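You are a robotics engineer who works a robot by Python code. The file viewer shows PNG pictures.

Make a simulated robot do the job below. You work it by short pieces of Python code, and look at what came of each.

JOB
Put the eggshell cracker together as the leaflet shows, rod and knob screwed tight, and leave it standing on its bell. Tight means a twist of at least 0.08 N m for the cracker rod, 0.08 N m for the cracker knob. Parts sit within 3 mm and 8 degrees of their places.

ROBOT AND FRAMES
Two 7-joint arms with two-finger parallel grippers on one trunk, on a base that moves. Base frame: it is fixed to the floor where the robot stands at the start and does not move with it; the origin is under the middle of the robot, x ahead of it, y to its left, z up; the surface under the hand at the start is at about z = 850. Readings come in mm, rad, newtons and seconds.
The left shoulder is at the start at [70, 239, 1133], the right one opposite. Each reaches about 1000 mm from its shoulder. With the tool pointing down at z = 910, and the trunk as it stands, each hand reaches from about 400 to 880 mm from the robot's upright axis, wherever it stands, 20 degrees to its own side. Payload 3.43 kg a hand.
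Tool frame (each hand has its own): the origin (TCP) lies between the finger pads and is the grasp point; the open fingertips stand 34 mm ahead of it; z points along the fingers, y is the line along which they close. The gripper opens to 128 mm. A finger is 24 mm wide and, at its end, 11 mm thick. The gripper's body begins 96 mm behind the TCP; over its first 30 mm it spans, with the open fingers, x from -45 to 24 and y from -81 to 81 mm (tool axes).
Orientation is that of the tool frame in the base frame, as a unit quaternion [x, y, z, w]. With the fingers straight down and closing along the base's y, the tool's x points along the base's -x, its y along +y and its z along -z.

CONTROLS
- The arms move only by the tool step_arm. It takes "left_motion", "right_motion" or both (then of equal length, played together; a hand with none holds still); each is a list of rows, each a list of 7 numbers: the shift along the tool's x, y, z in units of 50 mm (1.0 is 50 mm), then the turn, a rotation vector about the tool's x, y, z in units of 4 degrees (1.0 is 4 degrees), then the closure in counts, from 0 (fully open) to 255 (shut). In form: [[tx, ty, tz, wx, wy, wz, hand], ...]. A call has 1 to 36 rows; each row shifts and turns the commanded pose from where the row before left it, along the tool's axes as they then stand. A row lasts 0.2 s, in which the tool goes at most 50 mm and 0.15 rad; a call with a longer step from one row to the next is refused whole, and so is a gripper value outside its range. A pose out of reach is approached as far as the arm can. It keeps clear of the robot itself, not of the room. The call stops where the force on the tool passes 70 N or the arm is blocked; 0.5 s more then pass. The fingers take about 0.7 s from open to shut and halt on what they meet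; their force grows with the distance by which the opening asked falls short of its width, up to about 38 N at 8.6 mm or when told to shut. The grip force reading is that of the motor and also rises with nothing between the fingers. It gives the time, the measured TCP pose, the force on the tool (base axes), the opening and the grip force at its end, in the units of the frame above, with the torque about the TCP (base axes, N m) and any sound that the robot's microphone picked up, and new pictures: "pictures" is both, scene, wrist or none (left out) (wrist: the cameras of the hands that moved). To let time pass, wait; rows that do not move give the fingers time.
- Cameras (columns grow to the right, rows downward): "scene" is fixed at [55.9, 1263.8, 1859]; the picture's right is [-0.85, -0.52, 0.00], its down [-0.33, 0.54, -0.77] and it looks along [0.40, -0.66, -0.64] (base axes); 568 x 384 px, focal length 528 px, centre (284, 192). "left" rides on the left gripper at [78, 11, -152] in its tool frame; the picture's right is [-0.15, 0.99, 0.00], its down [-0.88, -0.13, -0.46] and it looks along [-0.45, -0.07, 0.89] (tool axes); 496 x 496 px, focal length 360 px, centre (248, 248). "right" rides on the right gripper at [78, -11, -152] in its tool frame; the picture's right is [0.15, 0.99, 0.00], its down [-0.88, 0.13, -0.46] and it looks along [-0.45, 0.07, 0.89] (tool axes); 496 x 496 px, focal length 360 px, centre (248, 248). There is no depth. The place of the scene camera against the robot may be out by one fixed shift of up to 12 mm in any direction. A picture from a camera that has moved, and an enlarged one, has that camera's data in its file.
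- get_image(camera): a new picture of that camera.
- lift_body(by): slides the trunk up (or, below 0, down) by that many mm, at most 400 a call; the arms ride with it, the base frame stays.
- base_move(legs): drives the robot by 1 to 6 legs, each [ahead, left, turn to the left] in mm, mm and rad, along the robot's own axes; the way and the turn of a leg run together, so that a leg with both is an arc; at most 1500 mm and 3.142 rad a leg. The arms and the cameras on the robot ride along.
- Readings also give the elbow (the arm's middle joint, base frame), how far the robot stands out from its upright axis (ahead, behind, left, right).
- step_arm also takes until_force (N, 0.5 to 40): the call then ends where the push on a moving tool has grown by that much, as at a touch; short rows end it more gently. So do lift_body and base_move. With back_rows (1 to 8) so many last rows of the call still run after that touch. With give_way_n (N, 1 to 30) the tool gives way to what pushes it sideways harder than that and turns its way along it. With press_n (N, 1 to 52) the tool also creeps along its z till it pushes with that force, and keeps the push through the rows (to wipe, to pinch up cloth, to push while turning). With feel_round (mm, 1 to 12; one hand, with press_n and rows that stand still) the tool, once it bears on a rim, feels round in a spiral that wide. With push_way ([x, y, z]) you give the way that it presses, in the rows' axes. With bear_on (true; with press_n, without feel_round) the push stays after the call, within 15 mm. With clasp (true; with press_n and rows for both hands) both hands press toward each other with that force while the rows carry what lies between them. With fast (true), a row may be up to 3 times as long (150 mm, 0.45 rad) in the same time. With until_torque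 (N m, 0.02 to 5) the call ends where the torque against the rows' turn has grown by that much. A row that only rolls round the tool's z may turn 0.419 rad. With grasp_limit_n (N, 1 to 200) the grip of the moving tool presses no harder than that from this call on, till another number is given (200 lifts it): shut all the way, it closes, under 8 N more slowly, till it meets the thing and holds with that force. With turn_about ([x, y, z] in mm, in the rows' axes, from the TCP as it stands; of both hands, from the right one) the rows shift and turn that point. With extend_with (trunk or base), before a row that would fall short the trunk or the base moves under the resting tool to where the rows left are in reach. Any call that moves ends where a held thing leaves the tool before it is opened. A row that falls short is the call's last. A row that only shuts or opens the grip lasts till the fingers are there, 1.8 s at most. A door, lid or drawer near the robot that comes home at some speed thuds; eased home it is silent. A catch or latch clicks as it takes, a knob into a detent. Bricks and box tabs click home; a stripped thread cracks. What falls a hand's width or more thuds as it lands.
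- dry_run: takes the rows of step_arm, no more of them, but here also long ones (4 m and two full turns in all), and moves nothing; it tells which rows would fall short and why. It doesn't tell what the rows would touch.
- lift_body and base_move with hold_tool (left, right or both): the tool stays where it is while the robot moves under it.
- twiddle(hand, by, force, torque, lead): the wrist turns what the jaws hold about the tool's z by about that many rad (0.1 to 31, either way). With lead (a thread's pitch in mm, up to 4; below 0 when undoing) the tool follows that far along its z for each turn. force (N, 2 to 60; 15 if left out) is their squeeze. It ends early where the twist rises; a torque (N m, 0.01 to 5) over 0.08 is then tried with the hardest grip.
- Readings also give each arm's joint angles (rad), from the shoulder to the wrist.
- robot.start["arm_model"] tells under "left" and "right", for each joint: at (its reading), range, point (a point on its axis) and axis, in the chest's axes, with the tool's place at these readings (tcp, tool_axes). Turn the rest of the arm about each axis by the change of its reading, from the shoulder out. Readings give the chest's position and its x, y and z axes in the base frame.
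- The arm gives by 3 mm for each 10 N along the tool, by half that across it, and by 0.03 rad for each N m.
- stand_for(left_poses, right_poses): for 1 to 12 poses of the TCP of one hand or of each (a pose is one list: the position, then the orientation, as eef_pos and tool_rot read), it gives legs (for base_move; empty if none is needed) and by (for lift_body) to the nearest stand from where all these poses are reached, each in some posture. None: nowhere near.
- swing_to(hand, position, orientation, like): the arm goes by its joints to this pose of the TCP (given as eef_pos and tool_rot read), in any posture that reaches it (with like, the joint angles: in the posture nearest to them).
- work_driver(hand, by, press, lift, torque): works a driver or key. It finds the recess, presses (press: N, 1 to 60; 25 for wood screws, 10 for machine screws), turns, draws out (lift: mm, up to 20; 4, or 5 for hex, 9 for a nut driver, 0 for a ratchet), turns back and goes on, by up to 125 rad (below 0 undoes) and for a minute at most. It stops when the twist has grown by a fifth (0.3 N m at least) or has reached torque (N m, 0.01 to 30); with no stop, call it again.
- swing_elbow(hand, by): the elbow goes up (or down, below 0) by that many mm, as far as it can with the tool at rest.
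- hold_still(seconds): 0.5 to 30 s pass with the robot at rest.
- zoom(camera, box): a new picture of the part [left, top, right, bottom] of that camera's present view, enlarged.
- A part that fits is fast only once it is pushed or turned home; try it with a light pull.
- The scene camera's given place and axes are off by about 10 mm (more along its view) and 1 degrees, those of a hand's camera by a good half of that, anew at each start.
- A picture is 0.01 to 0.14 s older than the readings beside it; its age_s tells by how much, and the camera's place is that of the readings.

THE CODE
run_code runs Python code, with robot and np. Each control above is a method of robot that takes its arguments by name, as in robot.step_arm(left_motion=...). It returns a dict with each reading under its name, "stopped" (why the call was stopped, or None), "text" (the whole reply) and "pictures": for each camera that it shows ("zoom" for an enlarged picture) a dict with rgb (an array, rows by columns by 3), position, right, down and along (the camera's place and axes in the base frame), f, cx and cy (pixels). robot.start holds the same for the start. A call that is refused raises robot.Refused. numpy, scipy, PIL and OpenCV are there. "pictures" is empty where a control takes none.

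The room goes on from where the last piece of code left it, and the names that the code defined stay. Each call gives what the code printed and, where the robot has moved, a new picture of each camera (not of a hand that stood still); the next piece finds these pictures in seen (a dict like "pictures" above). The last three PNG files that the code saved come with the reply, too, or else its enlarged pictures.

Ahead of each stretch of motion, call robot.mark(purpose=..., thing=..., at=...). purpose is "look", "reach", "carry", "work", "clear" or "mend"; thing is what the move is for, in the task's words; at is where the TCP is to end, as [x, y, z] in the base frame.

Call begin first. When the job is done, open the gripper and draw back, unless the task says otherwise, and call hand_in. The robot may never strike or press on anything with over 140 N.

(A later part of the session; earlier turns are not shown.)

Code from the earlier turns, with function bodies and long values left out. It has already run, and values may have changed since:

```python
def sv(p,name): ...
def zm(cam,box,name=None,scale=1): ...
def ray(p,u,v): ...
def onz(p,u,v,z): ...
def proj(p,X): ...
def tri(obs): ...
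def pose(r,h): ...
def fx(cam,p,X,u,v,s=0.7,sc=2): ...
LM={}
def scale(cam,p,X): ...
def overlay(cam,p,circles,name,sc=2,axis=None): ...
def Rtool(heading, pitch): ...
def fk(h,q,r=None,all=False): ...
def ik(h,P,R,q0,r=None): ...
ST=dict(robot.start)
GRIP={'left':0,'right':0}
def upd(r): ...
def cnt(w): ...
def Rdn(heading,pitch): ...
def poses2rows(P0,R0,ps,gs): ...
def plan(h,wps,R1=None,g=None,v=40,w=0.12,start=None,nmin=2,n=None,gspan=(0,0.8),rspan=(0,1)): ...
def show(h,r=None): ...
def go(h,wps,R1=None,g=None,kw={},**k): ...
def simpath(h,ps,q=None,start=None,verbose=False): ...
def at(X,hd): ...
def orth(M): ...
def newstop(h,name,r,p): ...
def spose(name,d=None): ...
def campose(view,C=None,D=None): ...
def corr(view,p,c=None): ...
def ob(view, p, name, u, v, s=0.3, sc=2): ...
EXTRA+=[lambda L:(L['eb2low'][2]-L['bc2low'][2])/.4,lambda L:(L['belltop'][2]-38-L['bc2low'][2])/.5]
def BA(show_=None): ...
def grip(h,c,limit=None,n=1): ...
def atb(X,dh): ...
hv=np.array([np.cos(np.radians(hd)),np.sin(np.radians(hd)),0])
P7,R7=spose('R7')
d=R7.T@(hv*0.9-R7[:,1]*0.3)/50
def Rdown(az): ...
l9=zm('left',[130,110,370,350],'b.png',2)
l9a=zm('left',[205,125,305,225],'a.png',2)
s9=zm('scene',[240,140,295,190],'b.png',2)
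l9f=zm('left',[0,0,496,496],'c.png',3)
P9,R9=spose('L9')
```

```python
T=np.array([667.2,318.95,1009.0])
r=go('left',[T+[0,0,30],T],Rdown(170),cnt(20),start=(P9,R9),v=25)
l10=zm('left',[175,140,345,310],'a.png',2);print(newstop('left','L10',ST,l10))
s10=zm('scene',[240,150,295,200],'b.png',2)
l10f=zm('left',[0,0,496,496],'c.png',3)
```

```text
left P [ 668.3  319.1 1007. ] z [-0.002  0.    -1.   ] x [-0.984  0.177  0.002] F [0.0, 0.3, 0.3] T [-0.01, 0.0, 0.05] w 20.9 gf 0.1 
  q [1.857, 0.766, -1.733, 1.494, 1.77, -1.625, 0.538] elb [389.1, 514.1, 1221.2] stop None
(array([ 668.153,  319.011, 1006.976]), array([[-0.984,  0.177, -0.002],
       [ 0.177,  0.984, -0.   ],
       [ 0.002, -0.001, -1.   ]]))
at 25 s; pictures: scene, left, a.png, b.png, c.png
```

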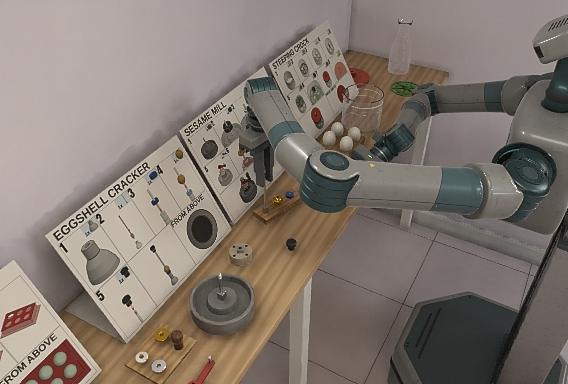

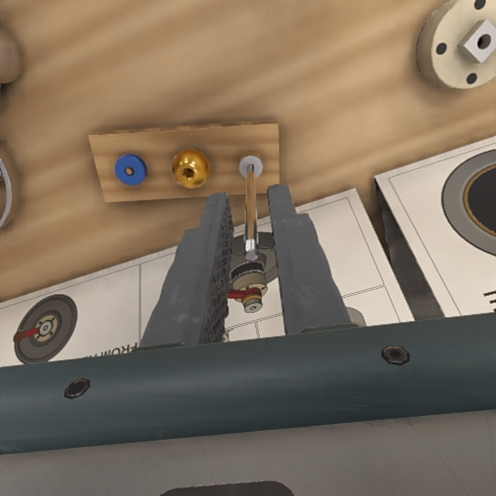

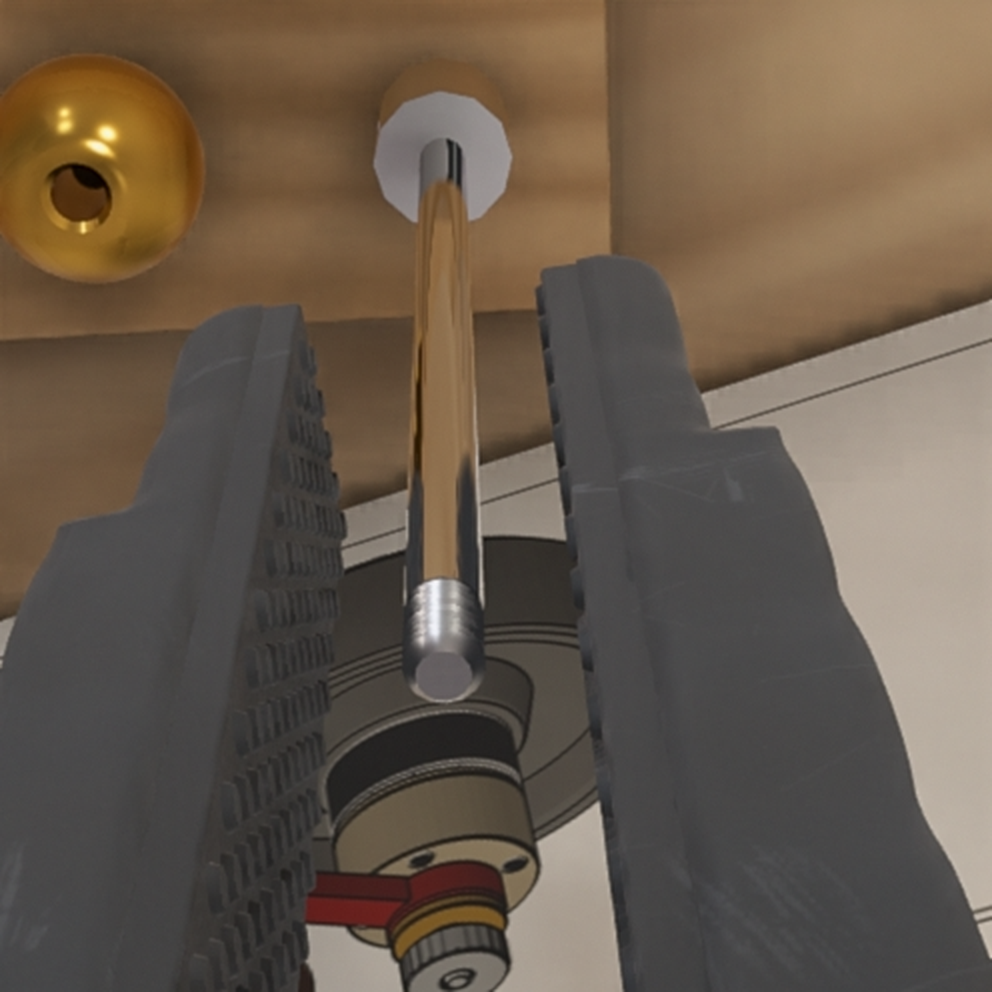

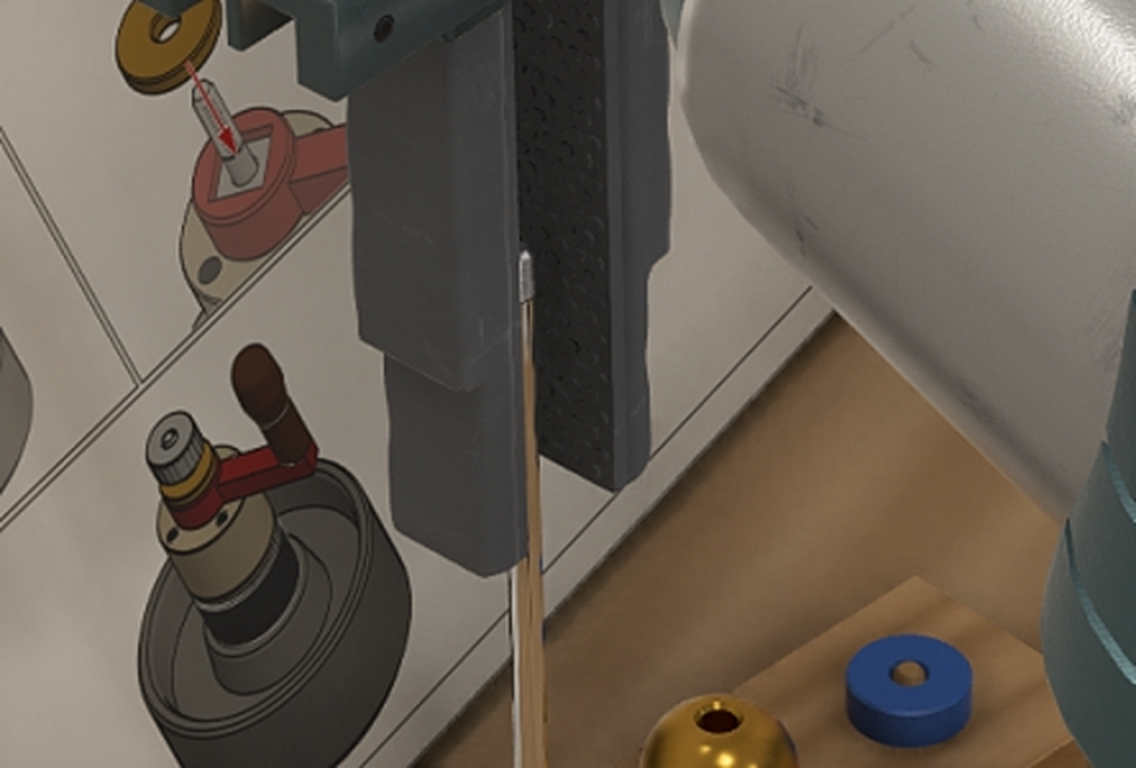

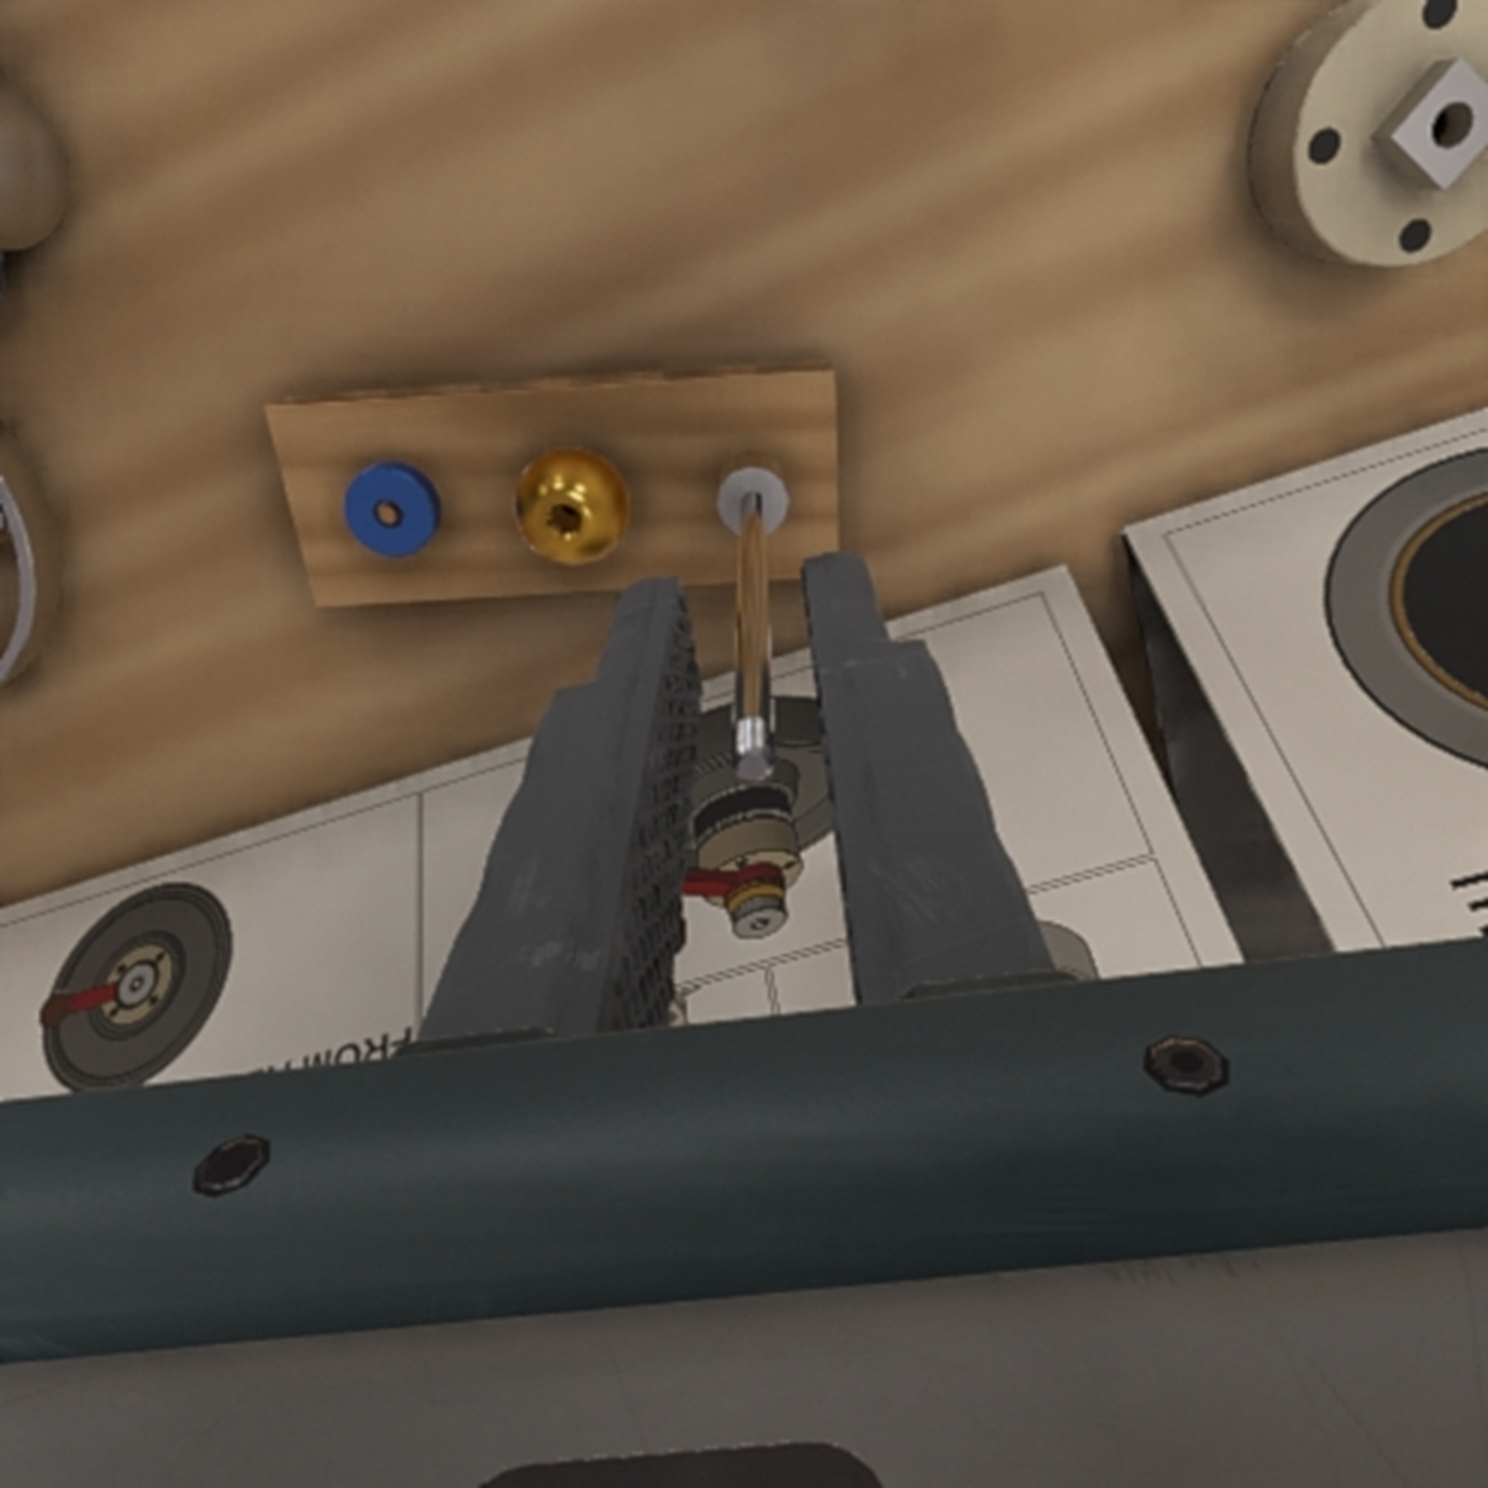

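```python
ob('L10',l10,'rodtip',443.5,676,.2);ob('L10',l10,'collar_top',443,160,.2);ob('L10',l10,'balltop',79,198)
for n,uv in dict(ringtop=(388,513),fa=(136,984),bc2=(264,407),bc1=(835,371),bc3=(315,607),lf1=(1042,592),lf2=(1165,534),h1=(1439,12)).items(): ob('L10',l10f,n,*uv,s=.4,sc=3)
ob('L10',l10,('L10',np.array([12,10.45,34.])),541,269,.7);ob('L10',l10,('L10',np.array([12,-10.45,34.])),300,304,.7)
ob('scene',s10,('L10',np.array([12,-10.45,34.])),615,493,.3)
BA(['bell2','collar_top','rodtip','balltop','ballc','ringtop','knobtop','bc1','bc1low'])
P10,R10=spose('L10');print(R10.T@(LM['rodtip']-P10),R10.T@(LM['collar_top']-P10))
```

```text
left [0.1 4.6 4.2] [-0.51 -0.21 -0.01]
right [-4.1 -1.4  1.8] [-0.12  0.45 -0.35]
scene [-3.3 -7.1 10.6] [-0.08  1.1   0.72]
L6 [ 0.2 -1.1 -0. ] [ 0.     0.001 -0.   ] [ 516.9  253.2 1149.8]
R7 [ 0.3 -0.1 -0.2] [ 0.001 -0.    -0.   ] [520.7 139.8 877.7]
L9 [-0.6  0.3  0.2] [-0.001 -0.001 -0.   ] [ 663.2  317.6 1077.5]
L10 [-0.7 -0.3 -0.4] [-0.    -0.     0.001] [ 667.5  318.7 1006.6]
bell2 [531.2 160.4 887.8]
collar_top [667.2 319.3 886.6]
rodtip [ 667.4  318.9 1025.3]
balltop [654.9 274.2 894. ]
ballc [655.  274.  880.3]
ringtop [641.7 225.9 875.7]
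knobtop [541.6 393.1 875.4]
bc1 [646.6 348.4 866.5]
bc1low [646.4 348.1 849.1]
rms 0.59
  res scene ('R2', array([12. , 29.4, 34. ])) [2.3 0.9]
  res R4 ('R4', array([12. , -8.4, 34. ])) [2.4 0.1]
  res L9 balltop [-0.1  2.2]
[  0.119   0.2   -18.739] [  0.156   0.633 119.941]
at 25 s; pictures: none, as the robot has not moved
```

```python
r=grip('left',255,200)
Tb=np.array([531.2,160.4,1047.])
robot.mark(purpose='carry',thing='cracker rod',at=[531.2,160.4,1035.0])
if 4<ST['left_gripper_width']<7:
    r=go('left',[P10+[0,0,25],P10+[-8,-8,55],[600,240,1068],Tb+[4,5,14],Tb],Rdown(152),start=(P10,R10),v=25,rspan=(.15,.9))
l11=zm('left',[200,110,300,210],'a.png',2);print(newstop('left','L11',ST,l11))
r11=zm('right',[180,90,345,255],'b.png',2);print(newstop('right','R11',ST,r11))
l11f=zm('left',[0,0,496,496],'c.png',3)
```

```text
left P [ 668.3  319.4 1007.4] z [ 0.004  0.004 -1.   ] x [-0.984  0.177 -0.004] F [0.3, 0.4, 0.0] T [-0.01, -0.02, 0.03] w 5.4 gf 38.1 
  q [1.859, 0.768, -1.733, 1.501, 1.765, -1.621, 0.543] elb [386.4, 512.6, 1220.6] stop None
left P [ 531.8  159.5 1047.9] z [ 0.005  0.003 -1.   ] x [-0.881  0.473 -0.003] F [-0.6, 0.3, -0.9] T [-0.03, 0.01, -0.02] w 5.4 gf 37.7 
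  q [1.957, 0.653, -1.649, 1.953, 1.902, -1.604, 0.803] elb [405.4, 472.9, 1264.4] stop None
(array([ 531.974,  160.373, 1048.136]), array([[-0.882,  0.472,  0.004],
       [ 0.472,  0.882,  0.004],
       [-0.002,  0.005, -1.   ]]))
(array([521.463, 140.845, 878.704]), array([[ 0.222,  0.883,  0.414],
       [ 0.416, -0.47 ,  0.779],
       [ 0.882, -0.   , -0.471]]))
at 29 s; pictures: scene, left, a.png, b.png, c.png
```

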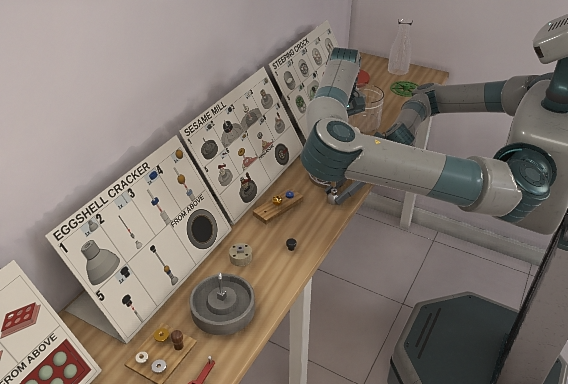

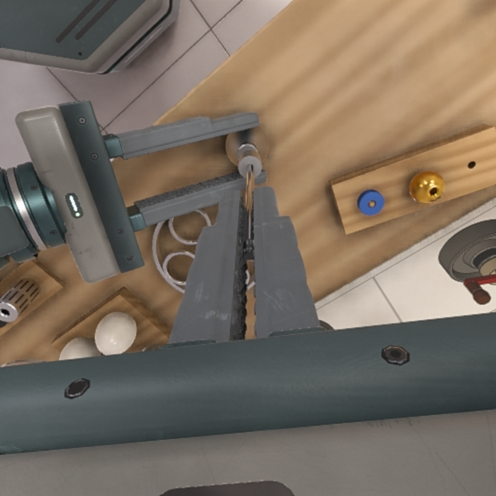

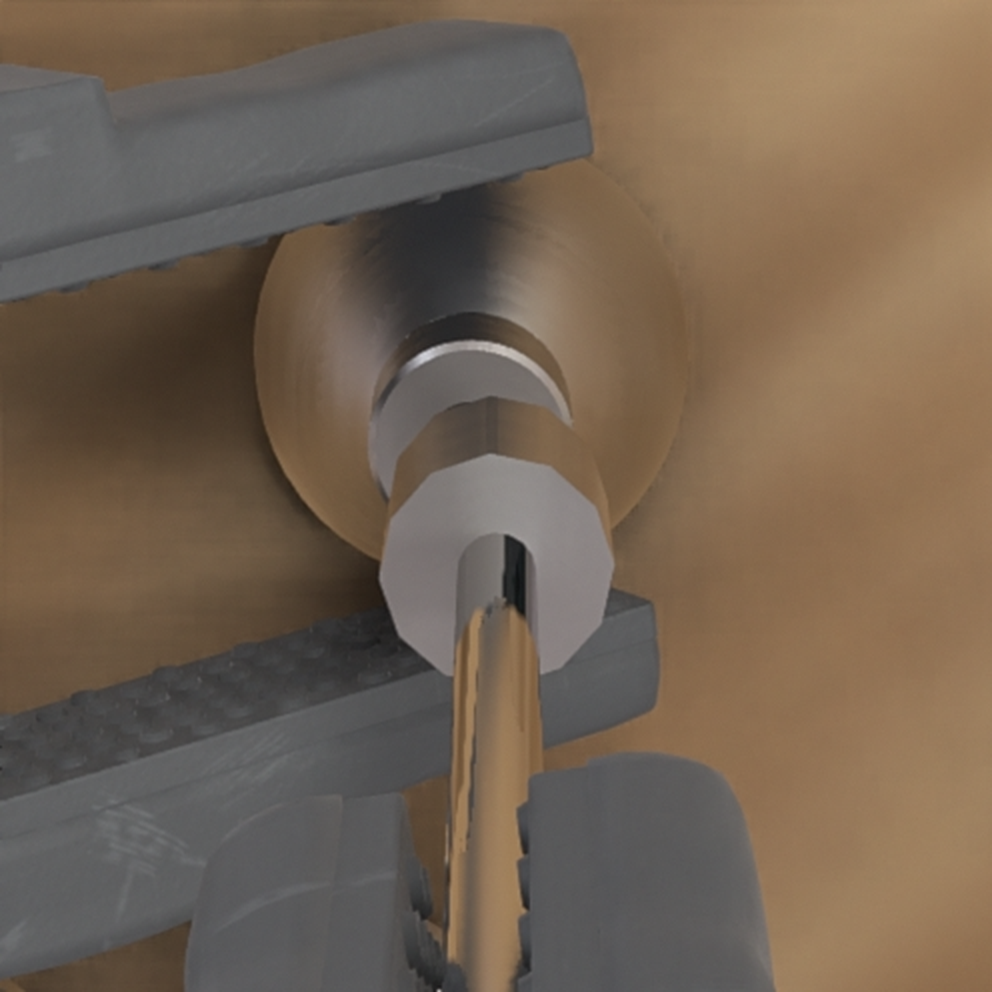

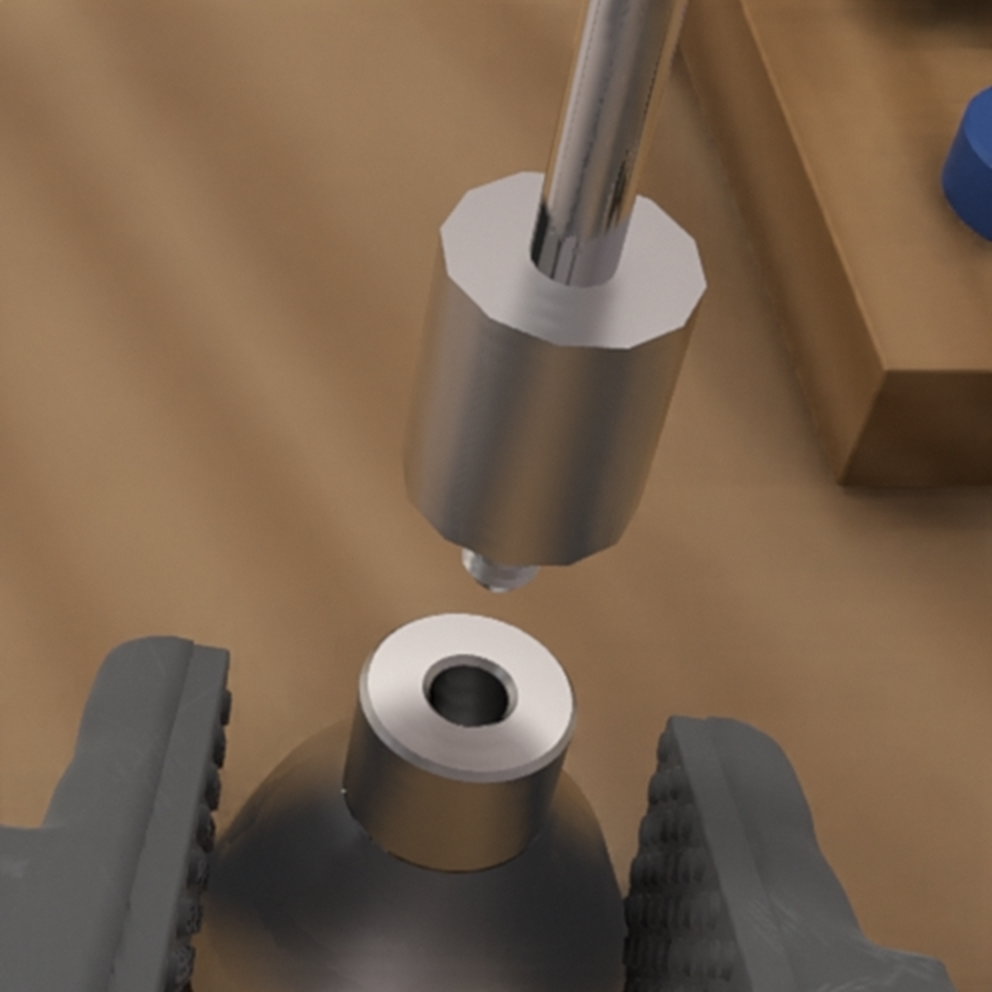

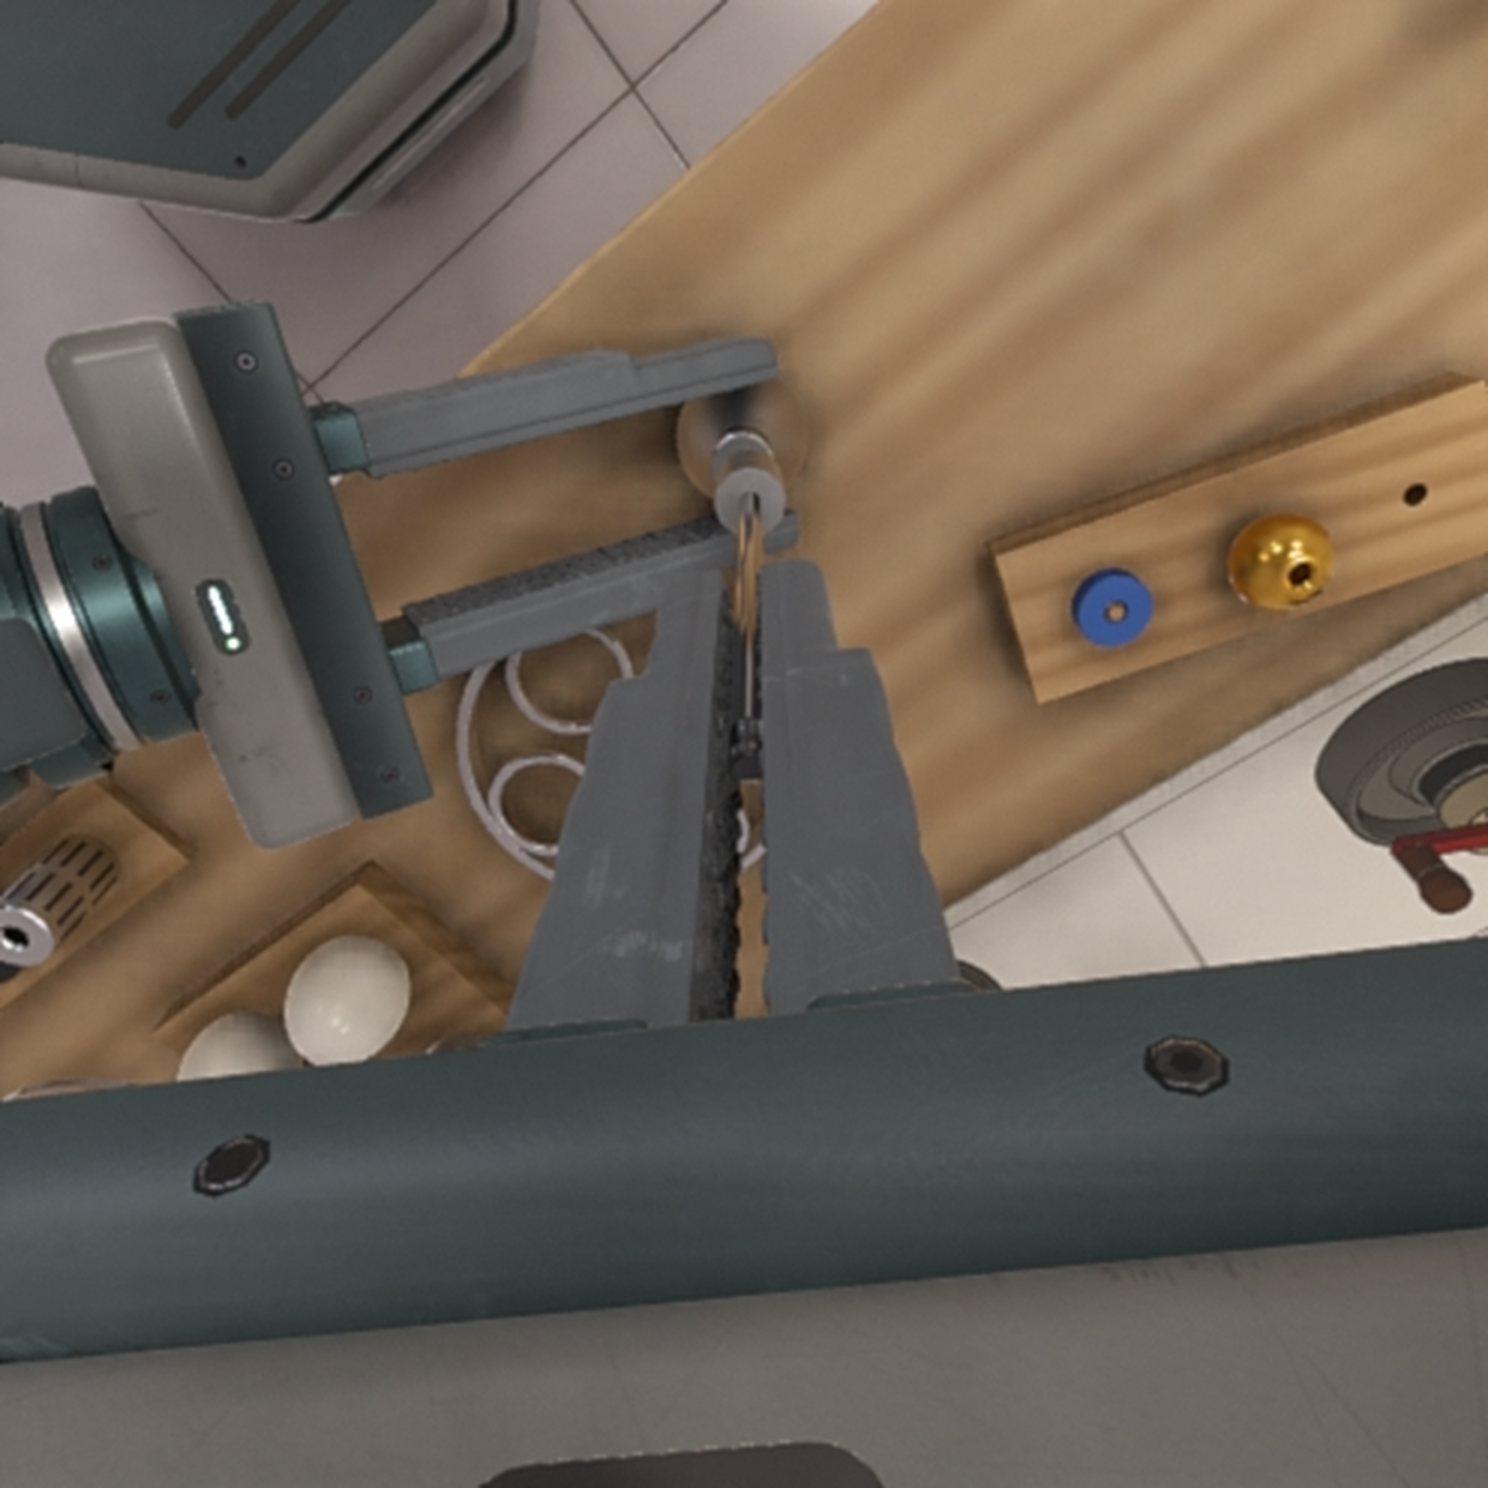

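```python
ob('L11',l11,'ct11',497,572,.15);ob('R11',r11,'ct11',573,260,.2)
ob('R11',r11,'bell3',470,691,.15);ob('L11',l11,'bell3',472,445,.25)
ob('R11',r11,'bc2',886,370);ob('R11',r11,'bc2low',840,486)
for n,uv in dict(ringtop=(1115,611),bc2=(996,557),bc3=(1039,704),balltop=(1300,572),cyl=(15,936)).items(): ob('L11',l11f,n,*uv,s=.4,sc=3)
ob('L11',l11,('R11',np.array([12,19.35,34.])),655,602,.4);ob('L11',l11,('R11',np.array([12,-19.35,34.])),593,155,.4)
EXTRA.append(lambda L:(L['bell3'][2]-L['bell2'][2])/.1)
BA(['bell2','bell3','ct11','balltop','ballc','ringtop','knobtop'])
P11,R11=spose('L11');print(R11.T@(LM['ct11']-P11),R11[:,2])
ct=LM['ct11'];ax=R11[:,2]
overlay('R11',r11,[(ct,9),(ct+20*ax,9),(ct+28*ax,3),(ct+30*ax,2),(LM['bell3'],9),(LM['bell3']-[0,0,12],9)],'a.png')
overlay('L11',l11,[(ct,9),(ct+20*ax,9),(LM['bell3'],9),(LM['bell3']-[0,0,38],21)],'b.png')
```

```text
left [0.  4.5 4.1] [-0.54 -0.21 -0.01]
right [-4.  -1.4  1.7] [-0.13  0.42 -0.34]
scene [-2.8 -6.6 11.5] [-0.05  1.08  0.75]
L9 [-0.7  0.1  0.1] [-0.001 -0.001 -0.   ] [ 663.1  317.4 1077.4]
L10 [-0.7 -0.5 -0.5] [-0.     0.     0.001] [ 667.4  318.5 1006.5]
L11 [0.4 0.7 0.5] [ 0. -0. -0.] [ 532.4  161.  1048.7]
R11 [ 0.1 -0.   0.2] [ 0.  0. -0.] [521.5 140.8 878.9]
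bell2 [531.2 160.3 887.8]
bell3 [531.8 160.1 887.8]
ct11 [532.7 161.6 928.8]
balltop [654.8 274.  894. ]
ballc [655.  273.8 880.3]
ringtop [641.7 225.8 875.6]
knobtop [541.6 393.  875.4]
rms 0.6
  res scene ('R2', array([12. , 29.4, 34. ])) [2.3 0.9]
  res R4 ('R4', array([12. , -8.4, 34. ])) [2.4 0.1]
  res L9 balltop [-0.2  2. ]
  res L11 ('R11', array([ 12.  , -19.35,  34.  ])) [0.6 2.4]
[  0.177   0.059 119.806] [ 0.004  0.004 -1.   ]
at 29 s; pictures: a.png, b.png
```

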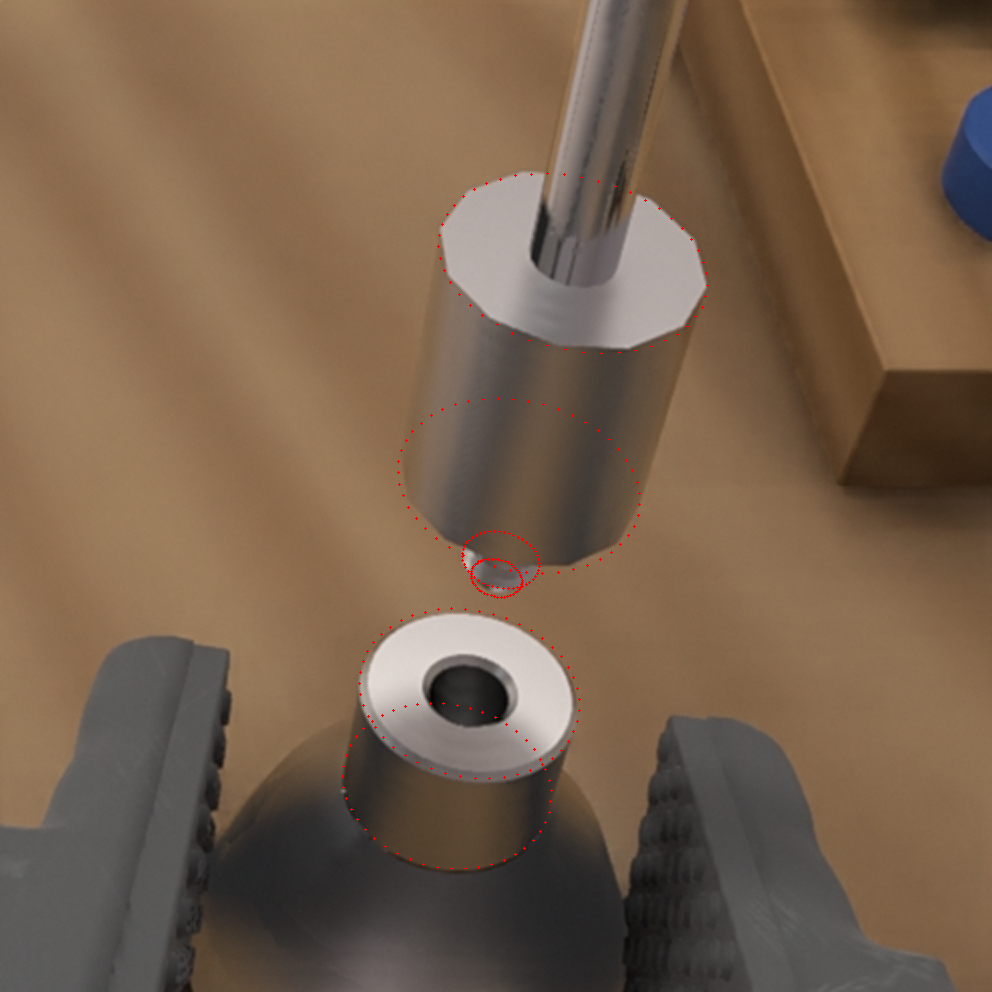

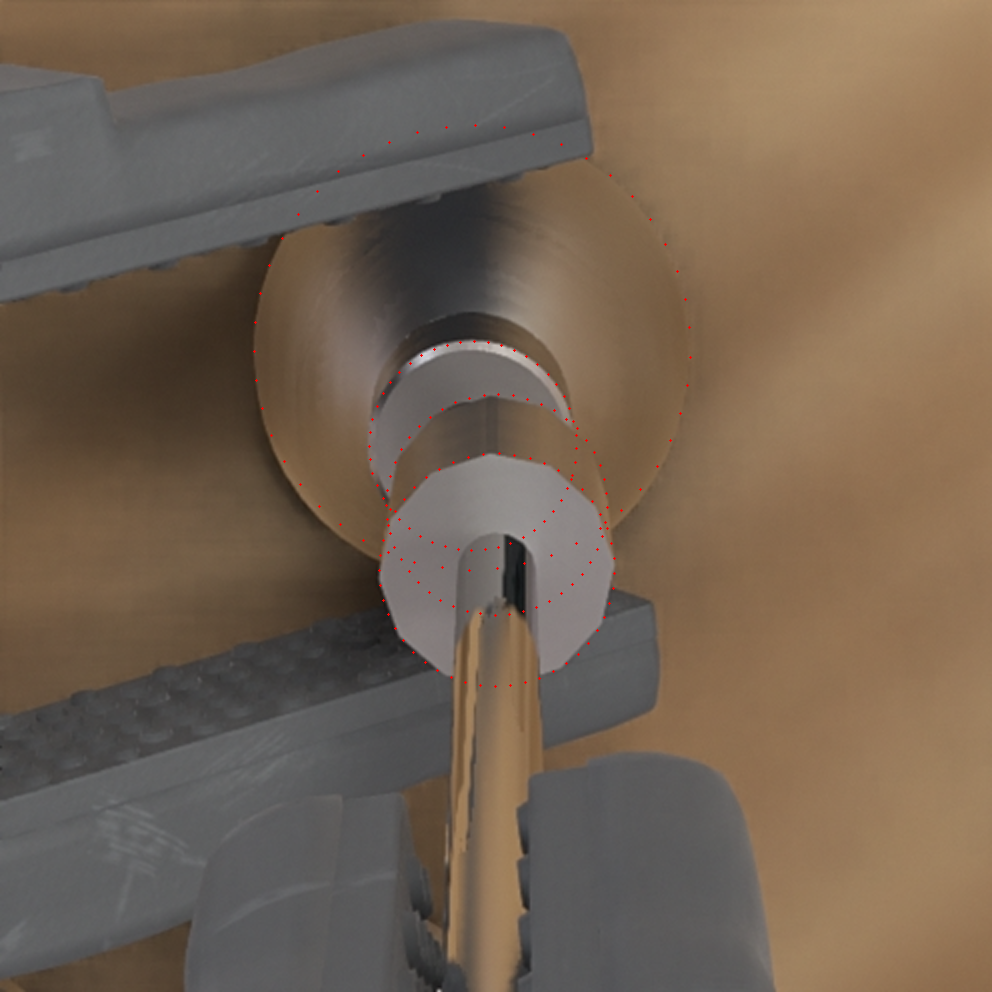

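```python
r=go('left',[[531.9,160.0,1038.7]],Rdown(152),start=(P11,R11),nmin=3)
def look2(tag):
    global lA,rA
    lA=zm('left',[200,110,300,210],'a.png',2);print(newstop('left',tag,ST,lA)[0])
    rA=zm('right',[180,90,345,255],'b.png',2)
look2('L12')
B3=LM['bell3']
overlay('R11',rA,[(B3+[0,0,31],9),(B3+[0,0,11],9),(B3,9)],'b.png')
overlay('L12',lA,[(B3+[0,0,31],9),(B3+[0,0,11],9),(B3,9),(B3-[0,0,38],21)],'a.png')
```

```text
left P [ 531.1  160.4 1037.9] z [-0.006 -0.001 -1.   ] x [-0.886  0.464  0.005] F [-0.6, 0.1, -1.0] T [0.03, -0.02, 0.03] w 5.4 gf 37.8 
  q [1.937, 0.654, -1.655, 1.958, 1.892, -1.592, 0.812] elb [408.6, 475.4, 1257.5] stop None
[ 531.561  160.349 1037.979]
at 30 s; pictures: scene, left, b.png, a.png
```

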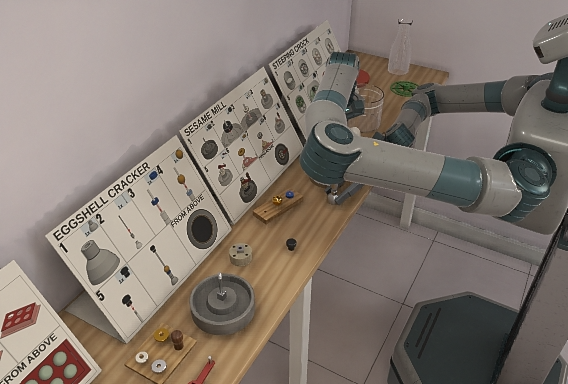

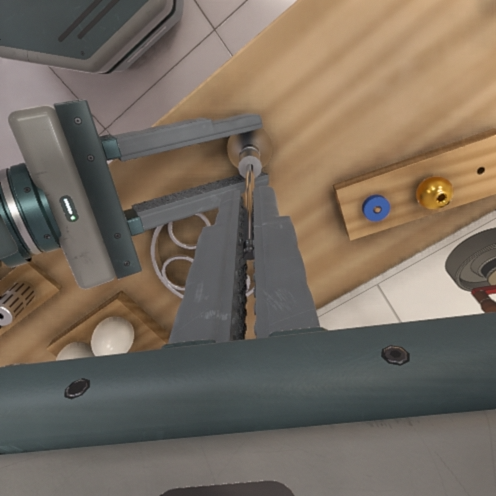

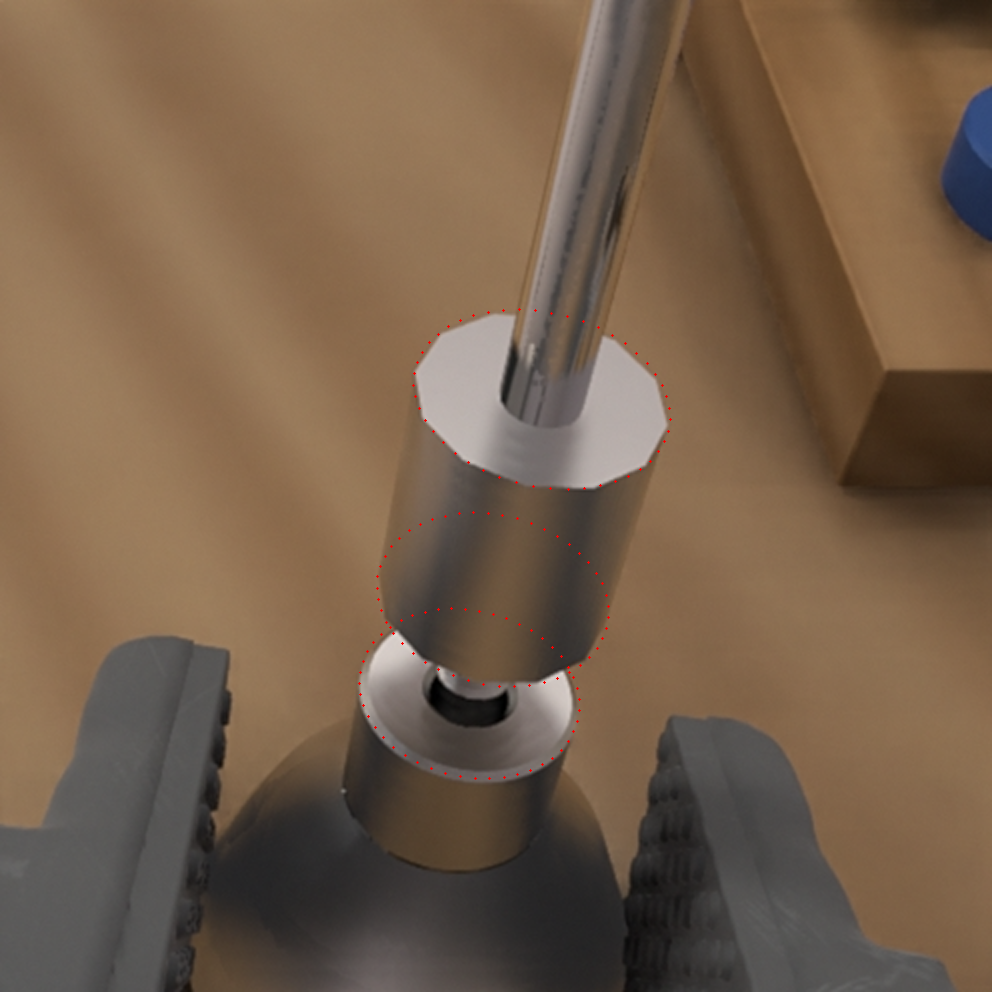

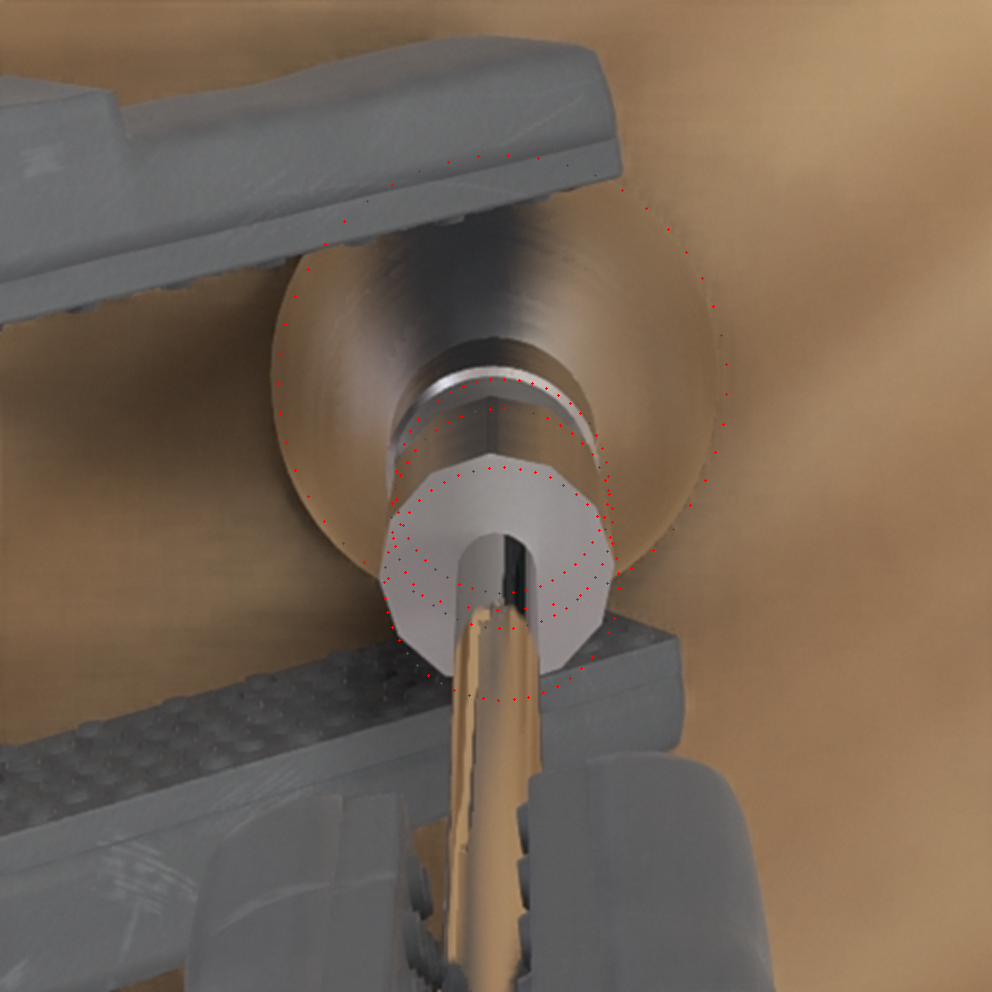

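```python
def step(h,rows,**kw):
    r=upd(robot.step_arm(**{h+'_motion':[[float(x) for x in q] for q in rows]},**kw));GRIP[h]=rows[-1][6];show(h,r);extra(r);return r
BASEK=set(robot.start.keys())
def extra(r):
    for k in r:
        if k not in BASEK: print('  ',k,':',r[k])
    print('   right F',r['right_wrist_force'],'T',r['right_ft_torque'],'w',r['right_gripper_width'],'t',r['clock'])
r=step('left',[[0,0,1/50,0,0,0,255]]*10,until_force=4)
look2('L13')
def collar_h(u,v):
    o,d=ray(corr('R11',rA),u/2,v/2);t=((B3-o)[:2]@d[:2])/(d[:2]@d[:2]);X=o+t*d;return X-B3
```

```text
left P [ 533.   159.9 1030.8] z [-0.006 -0.001 -1.   ] x [-0.886  0.464  0.005] F [-0.4, 0.6, -0.3] T [-0.01, -0.04, 0.0] w 5.4 gf 37.7 
  q [1.927, 0.656, -1.656, 1.965, 1.881, -1.585, 0.817] elb [412.6, 475.1, 1256.5] stop stopped in row 10 (left hand): the force on the tool changed by as much as was asked; the commanded pose now lies on the row's line, as far along as the tool got
   left joints allow a turn about the tool's z of : [3.84, -2.269]
   stopped in row 10 (left hand) : the force on the tool changed by as much as was asked; the commanded pose now lies on the row's line, as far along as the tool got
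   right F [0.6, 1.2, 1.0] T [0.0, -0.03, 0.01] w 38.6 t 32.8
[ 532.358  159.693 1031.385]
at 33 s; pictures: scene, left, a.png, b.png
```

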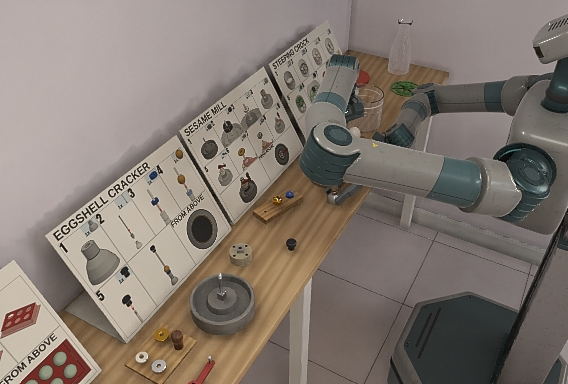

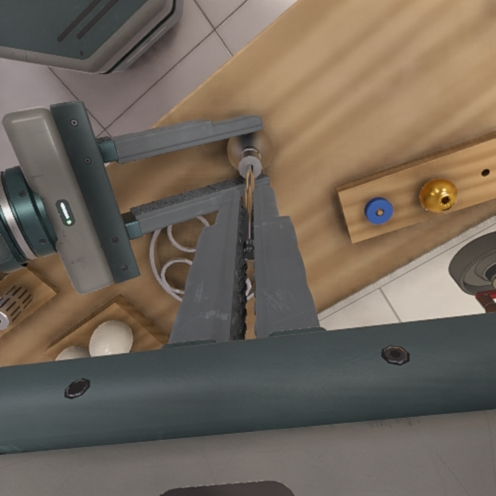

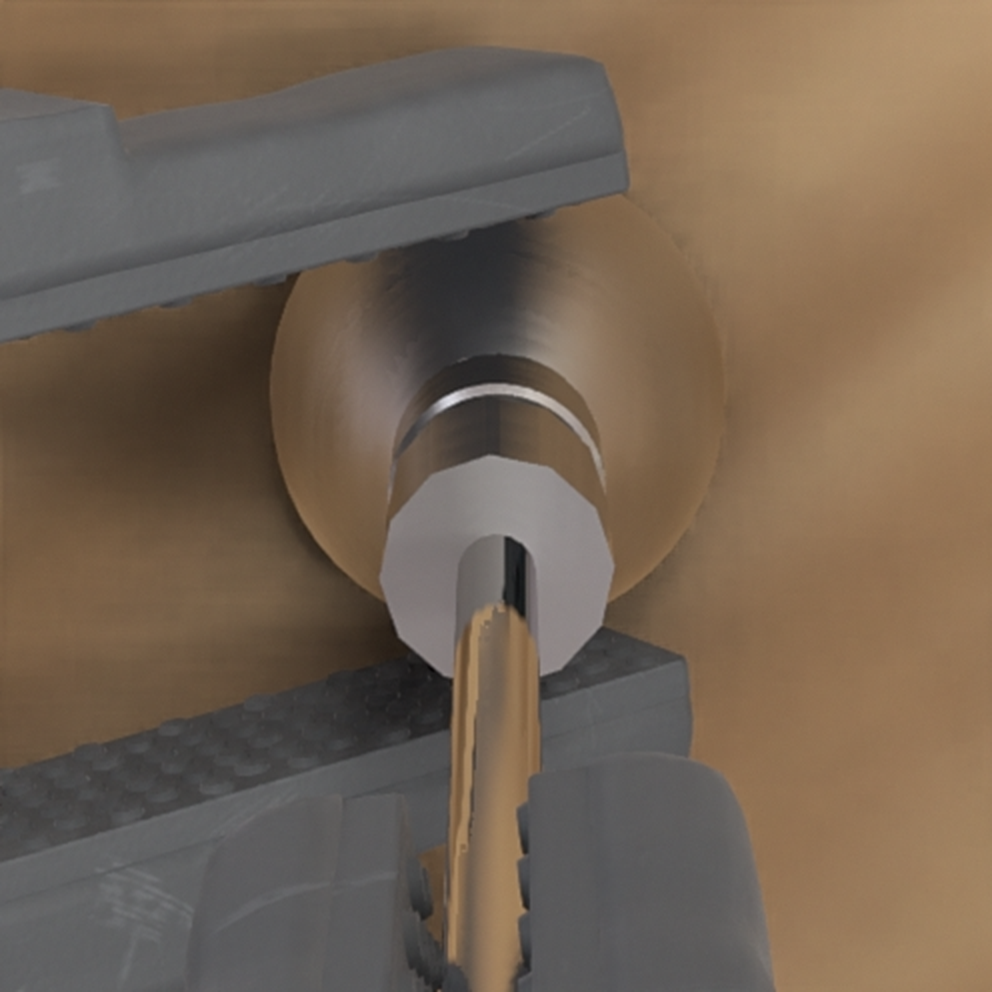

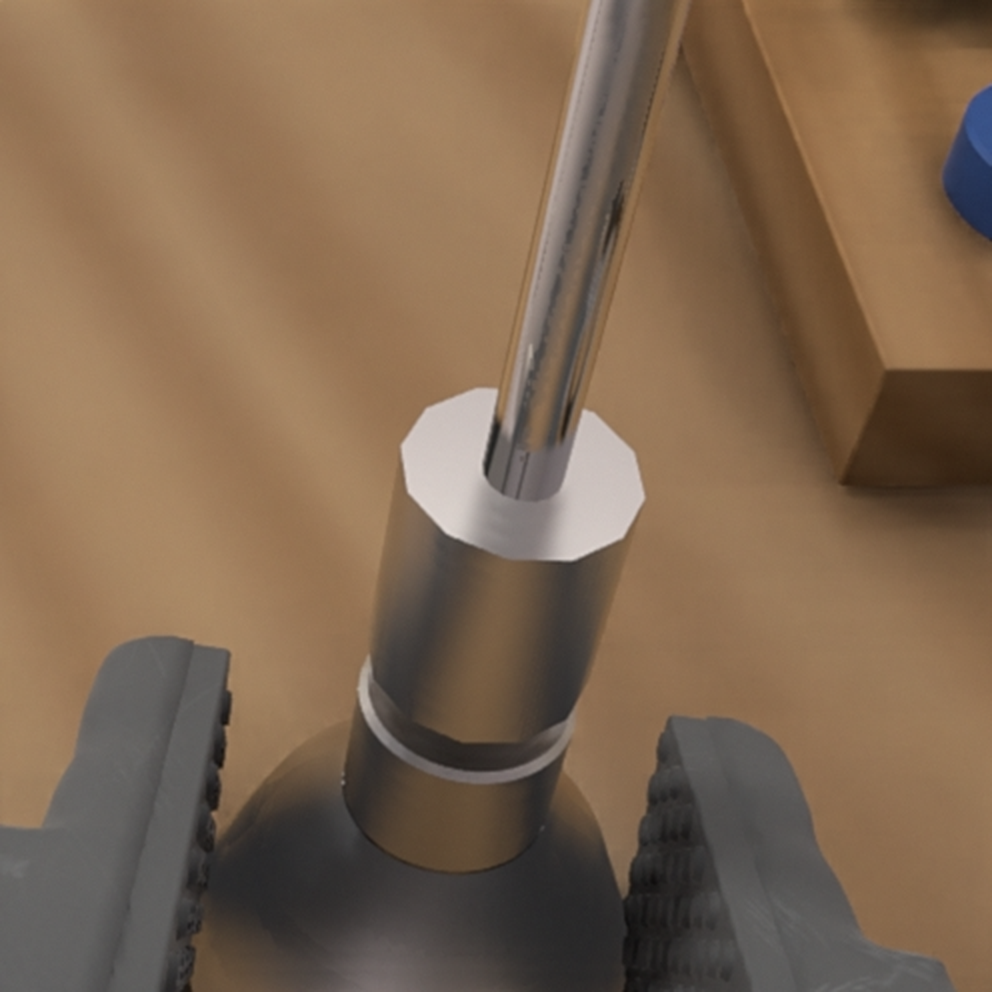

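```python
print(collar_h(523,473))
robot.mark(purpose='work',thing='cracker rod',at=[531.9,160.0,1027.7])
r=step('left',[[0,0,0,0,0,a,255] for a in [0,0,2,4]+[5.5]*7+[4.5,2.5]],press_n=4)
look2('L14')
```

```text
[-0.021  0.015 23.824]
left P [ 532.4  159.8 1030.7] z [-0.004 -0.003 -1.   ] x [ 0.59  -0.807  0.   ] F [-1.3, 0.4, 2.1] T [-0.06, 0.01, 0.05] w 5.4 gf 38.6 
  q [1.637, 0.632, -1.269, 1.967, 1.759, -1.862, -2.71] elb [434.1, 468.5, 1164.1] stop None
   left joints allow a turn about the tool's z of : [0.175, -5.76]
   right F [0.6, 1.5, 1.8] T [0.08, -0.05, 0.0] w 38.4 t 36.5
[ 531.398  159.632 1031.415]
at 36 s; pictures: scene, left, a.png, b.png
```

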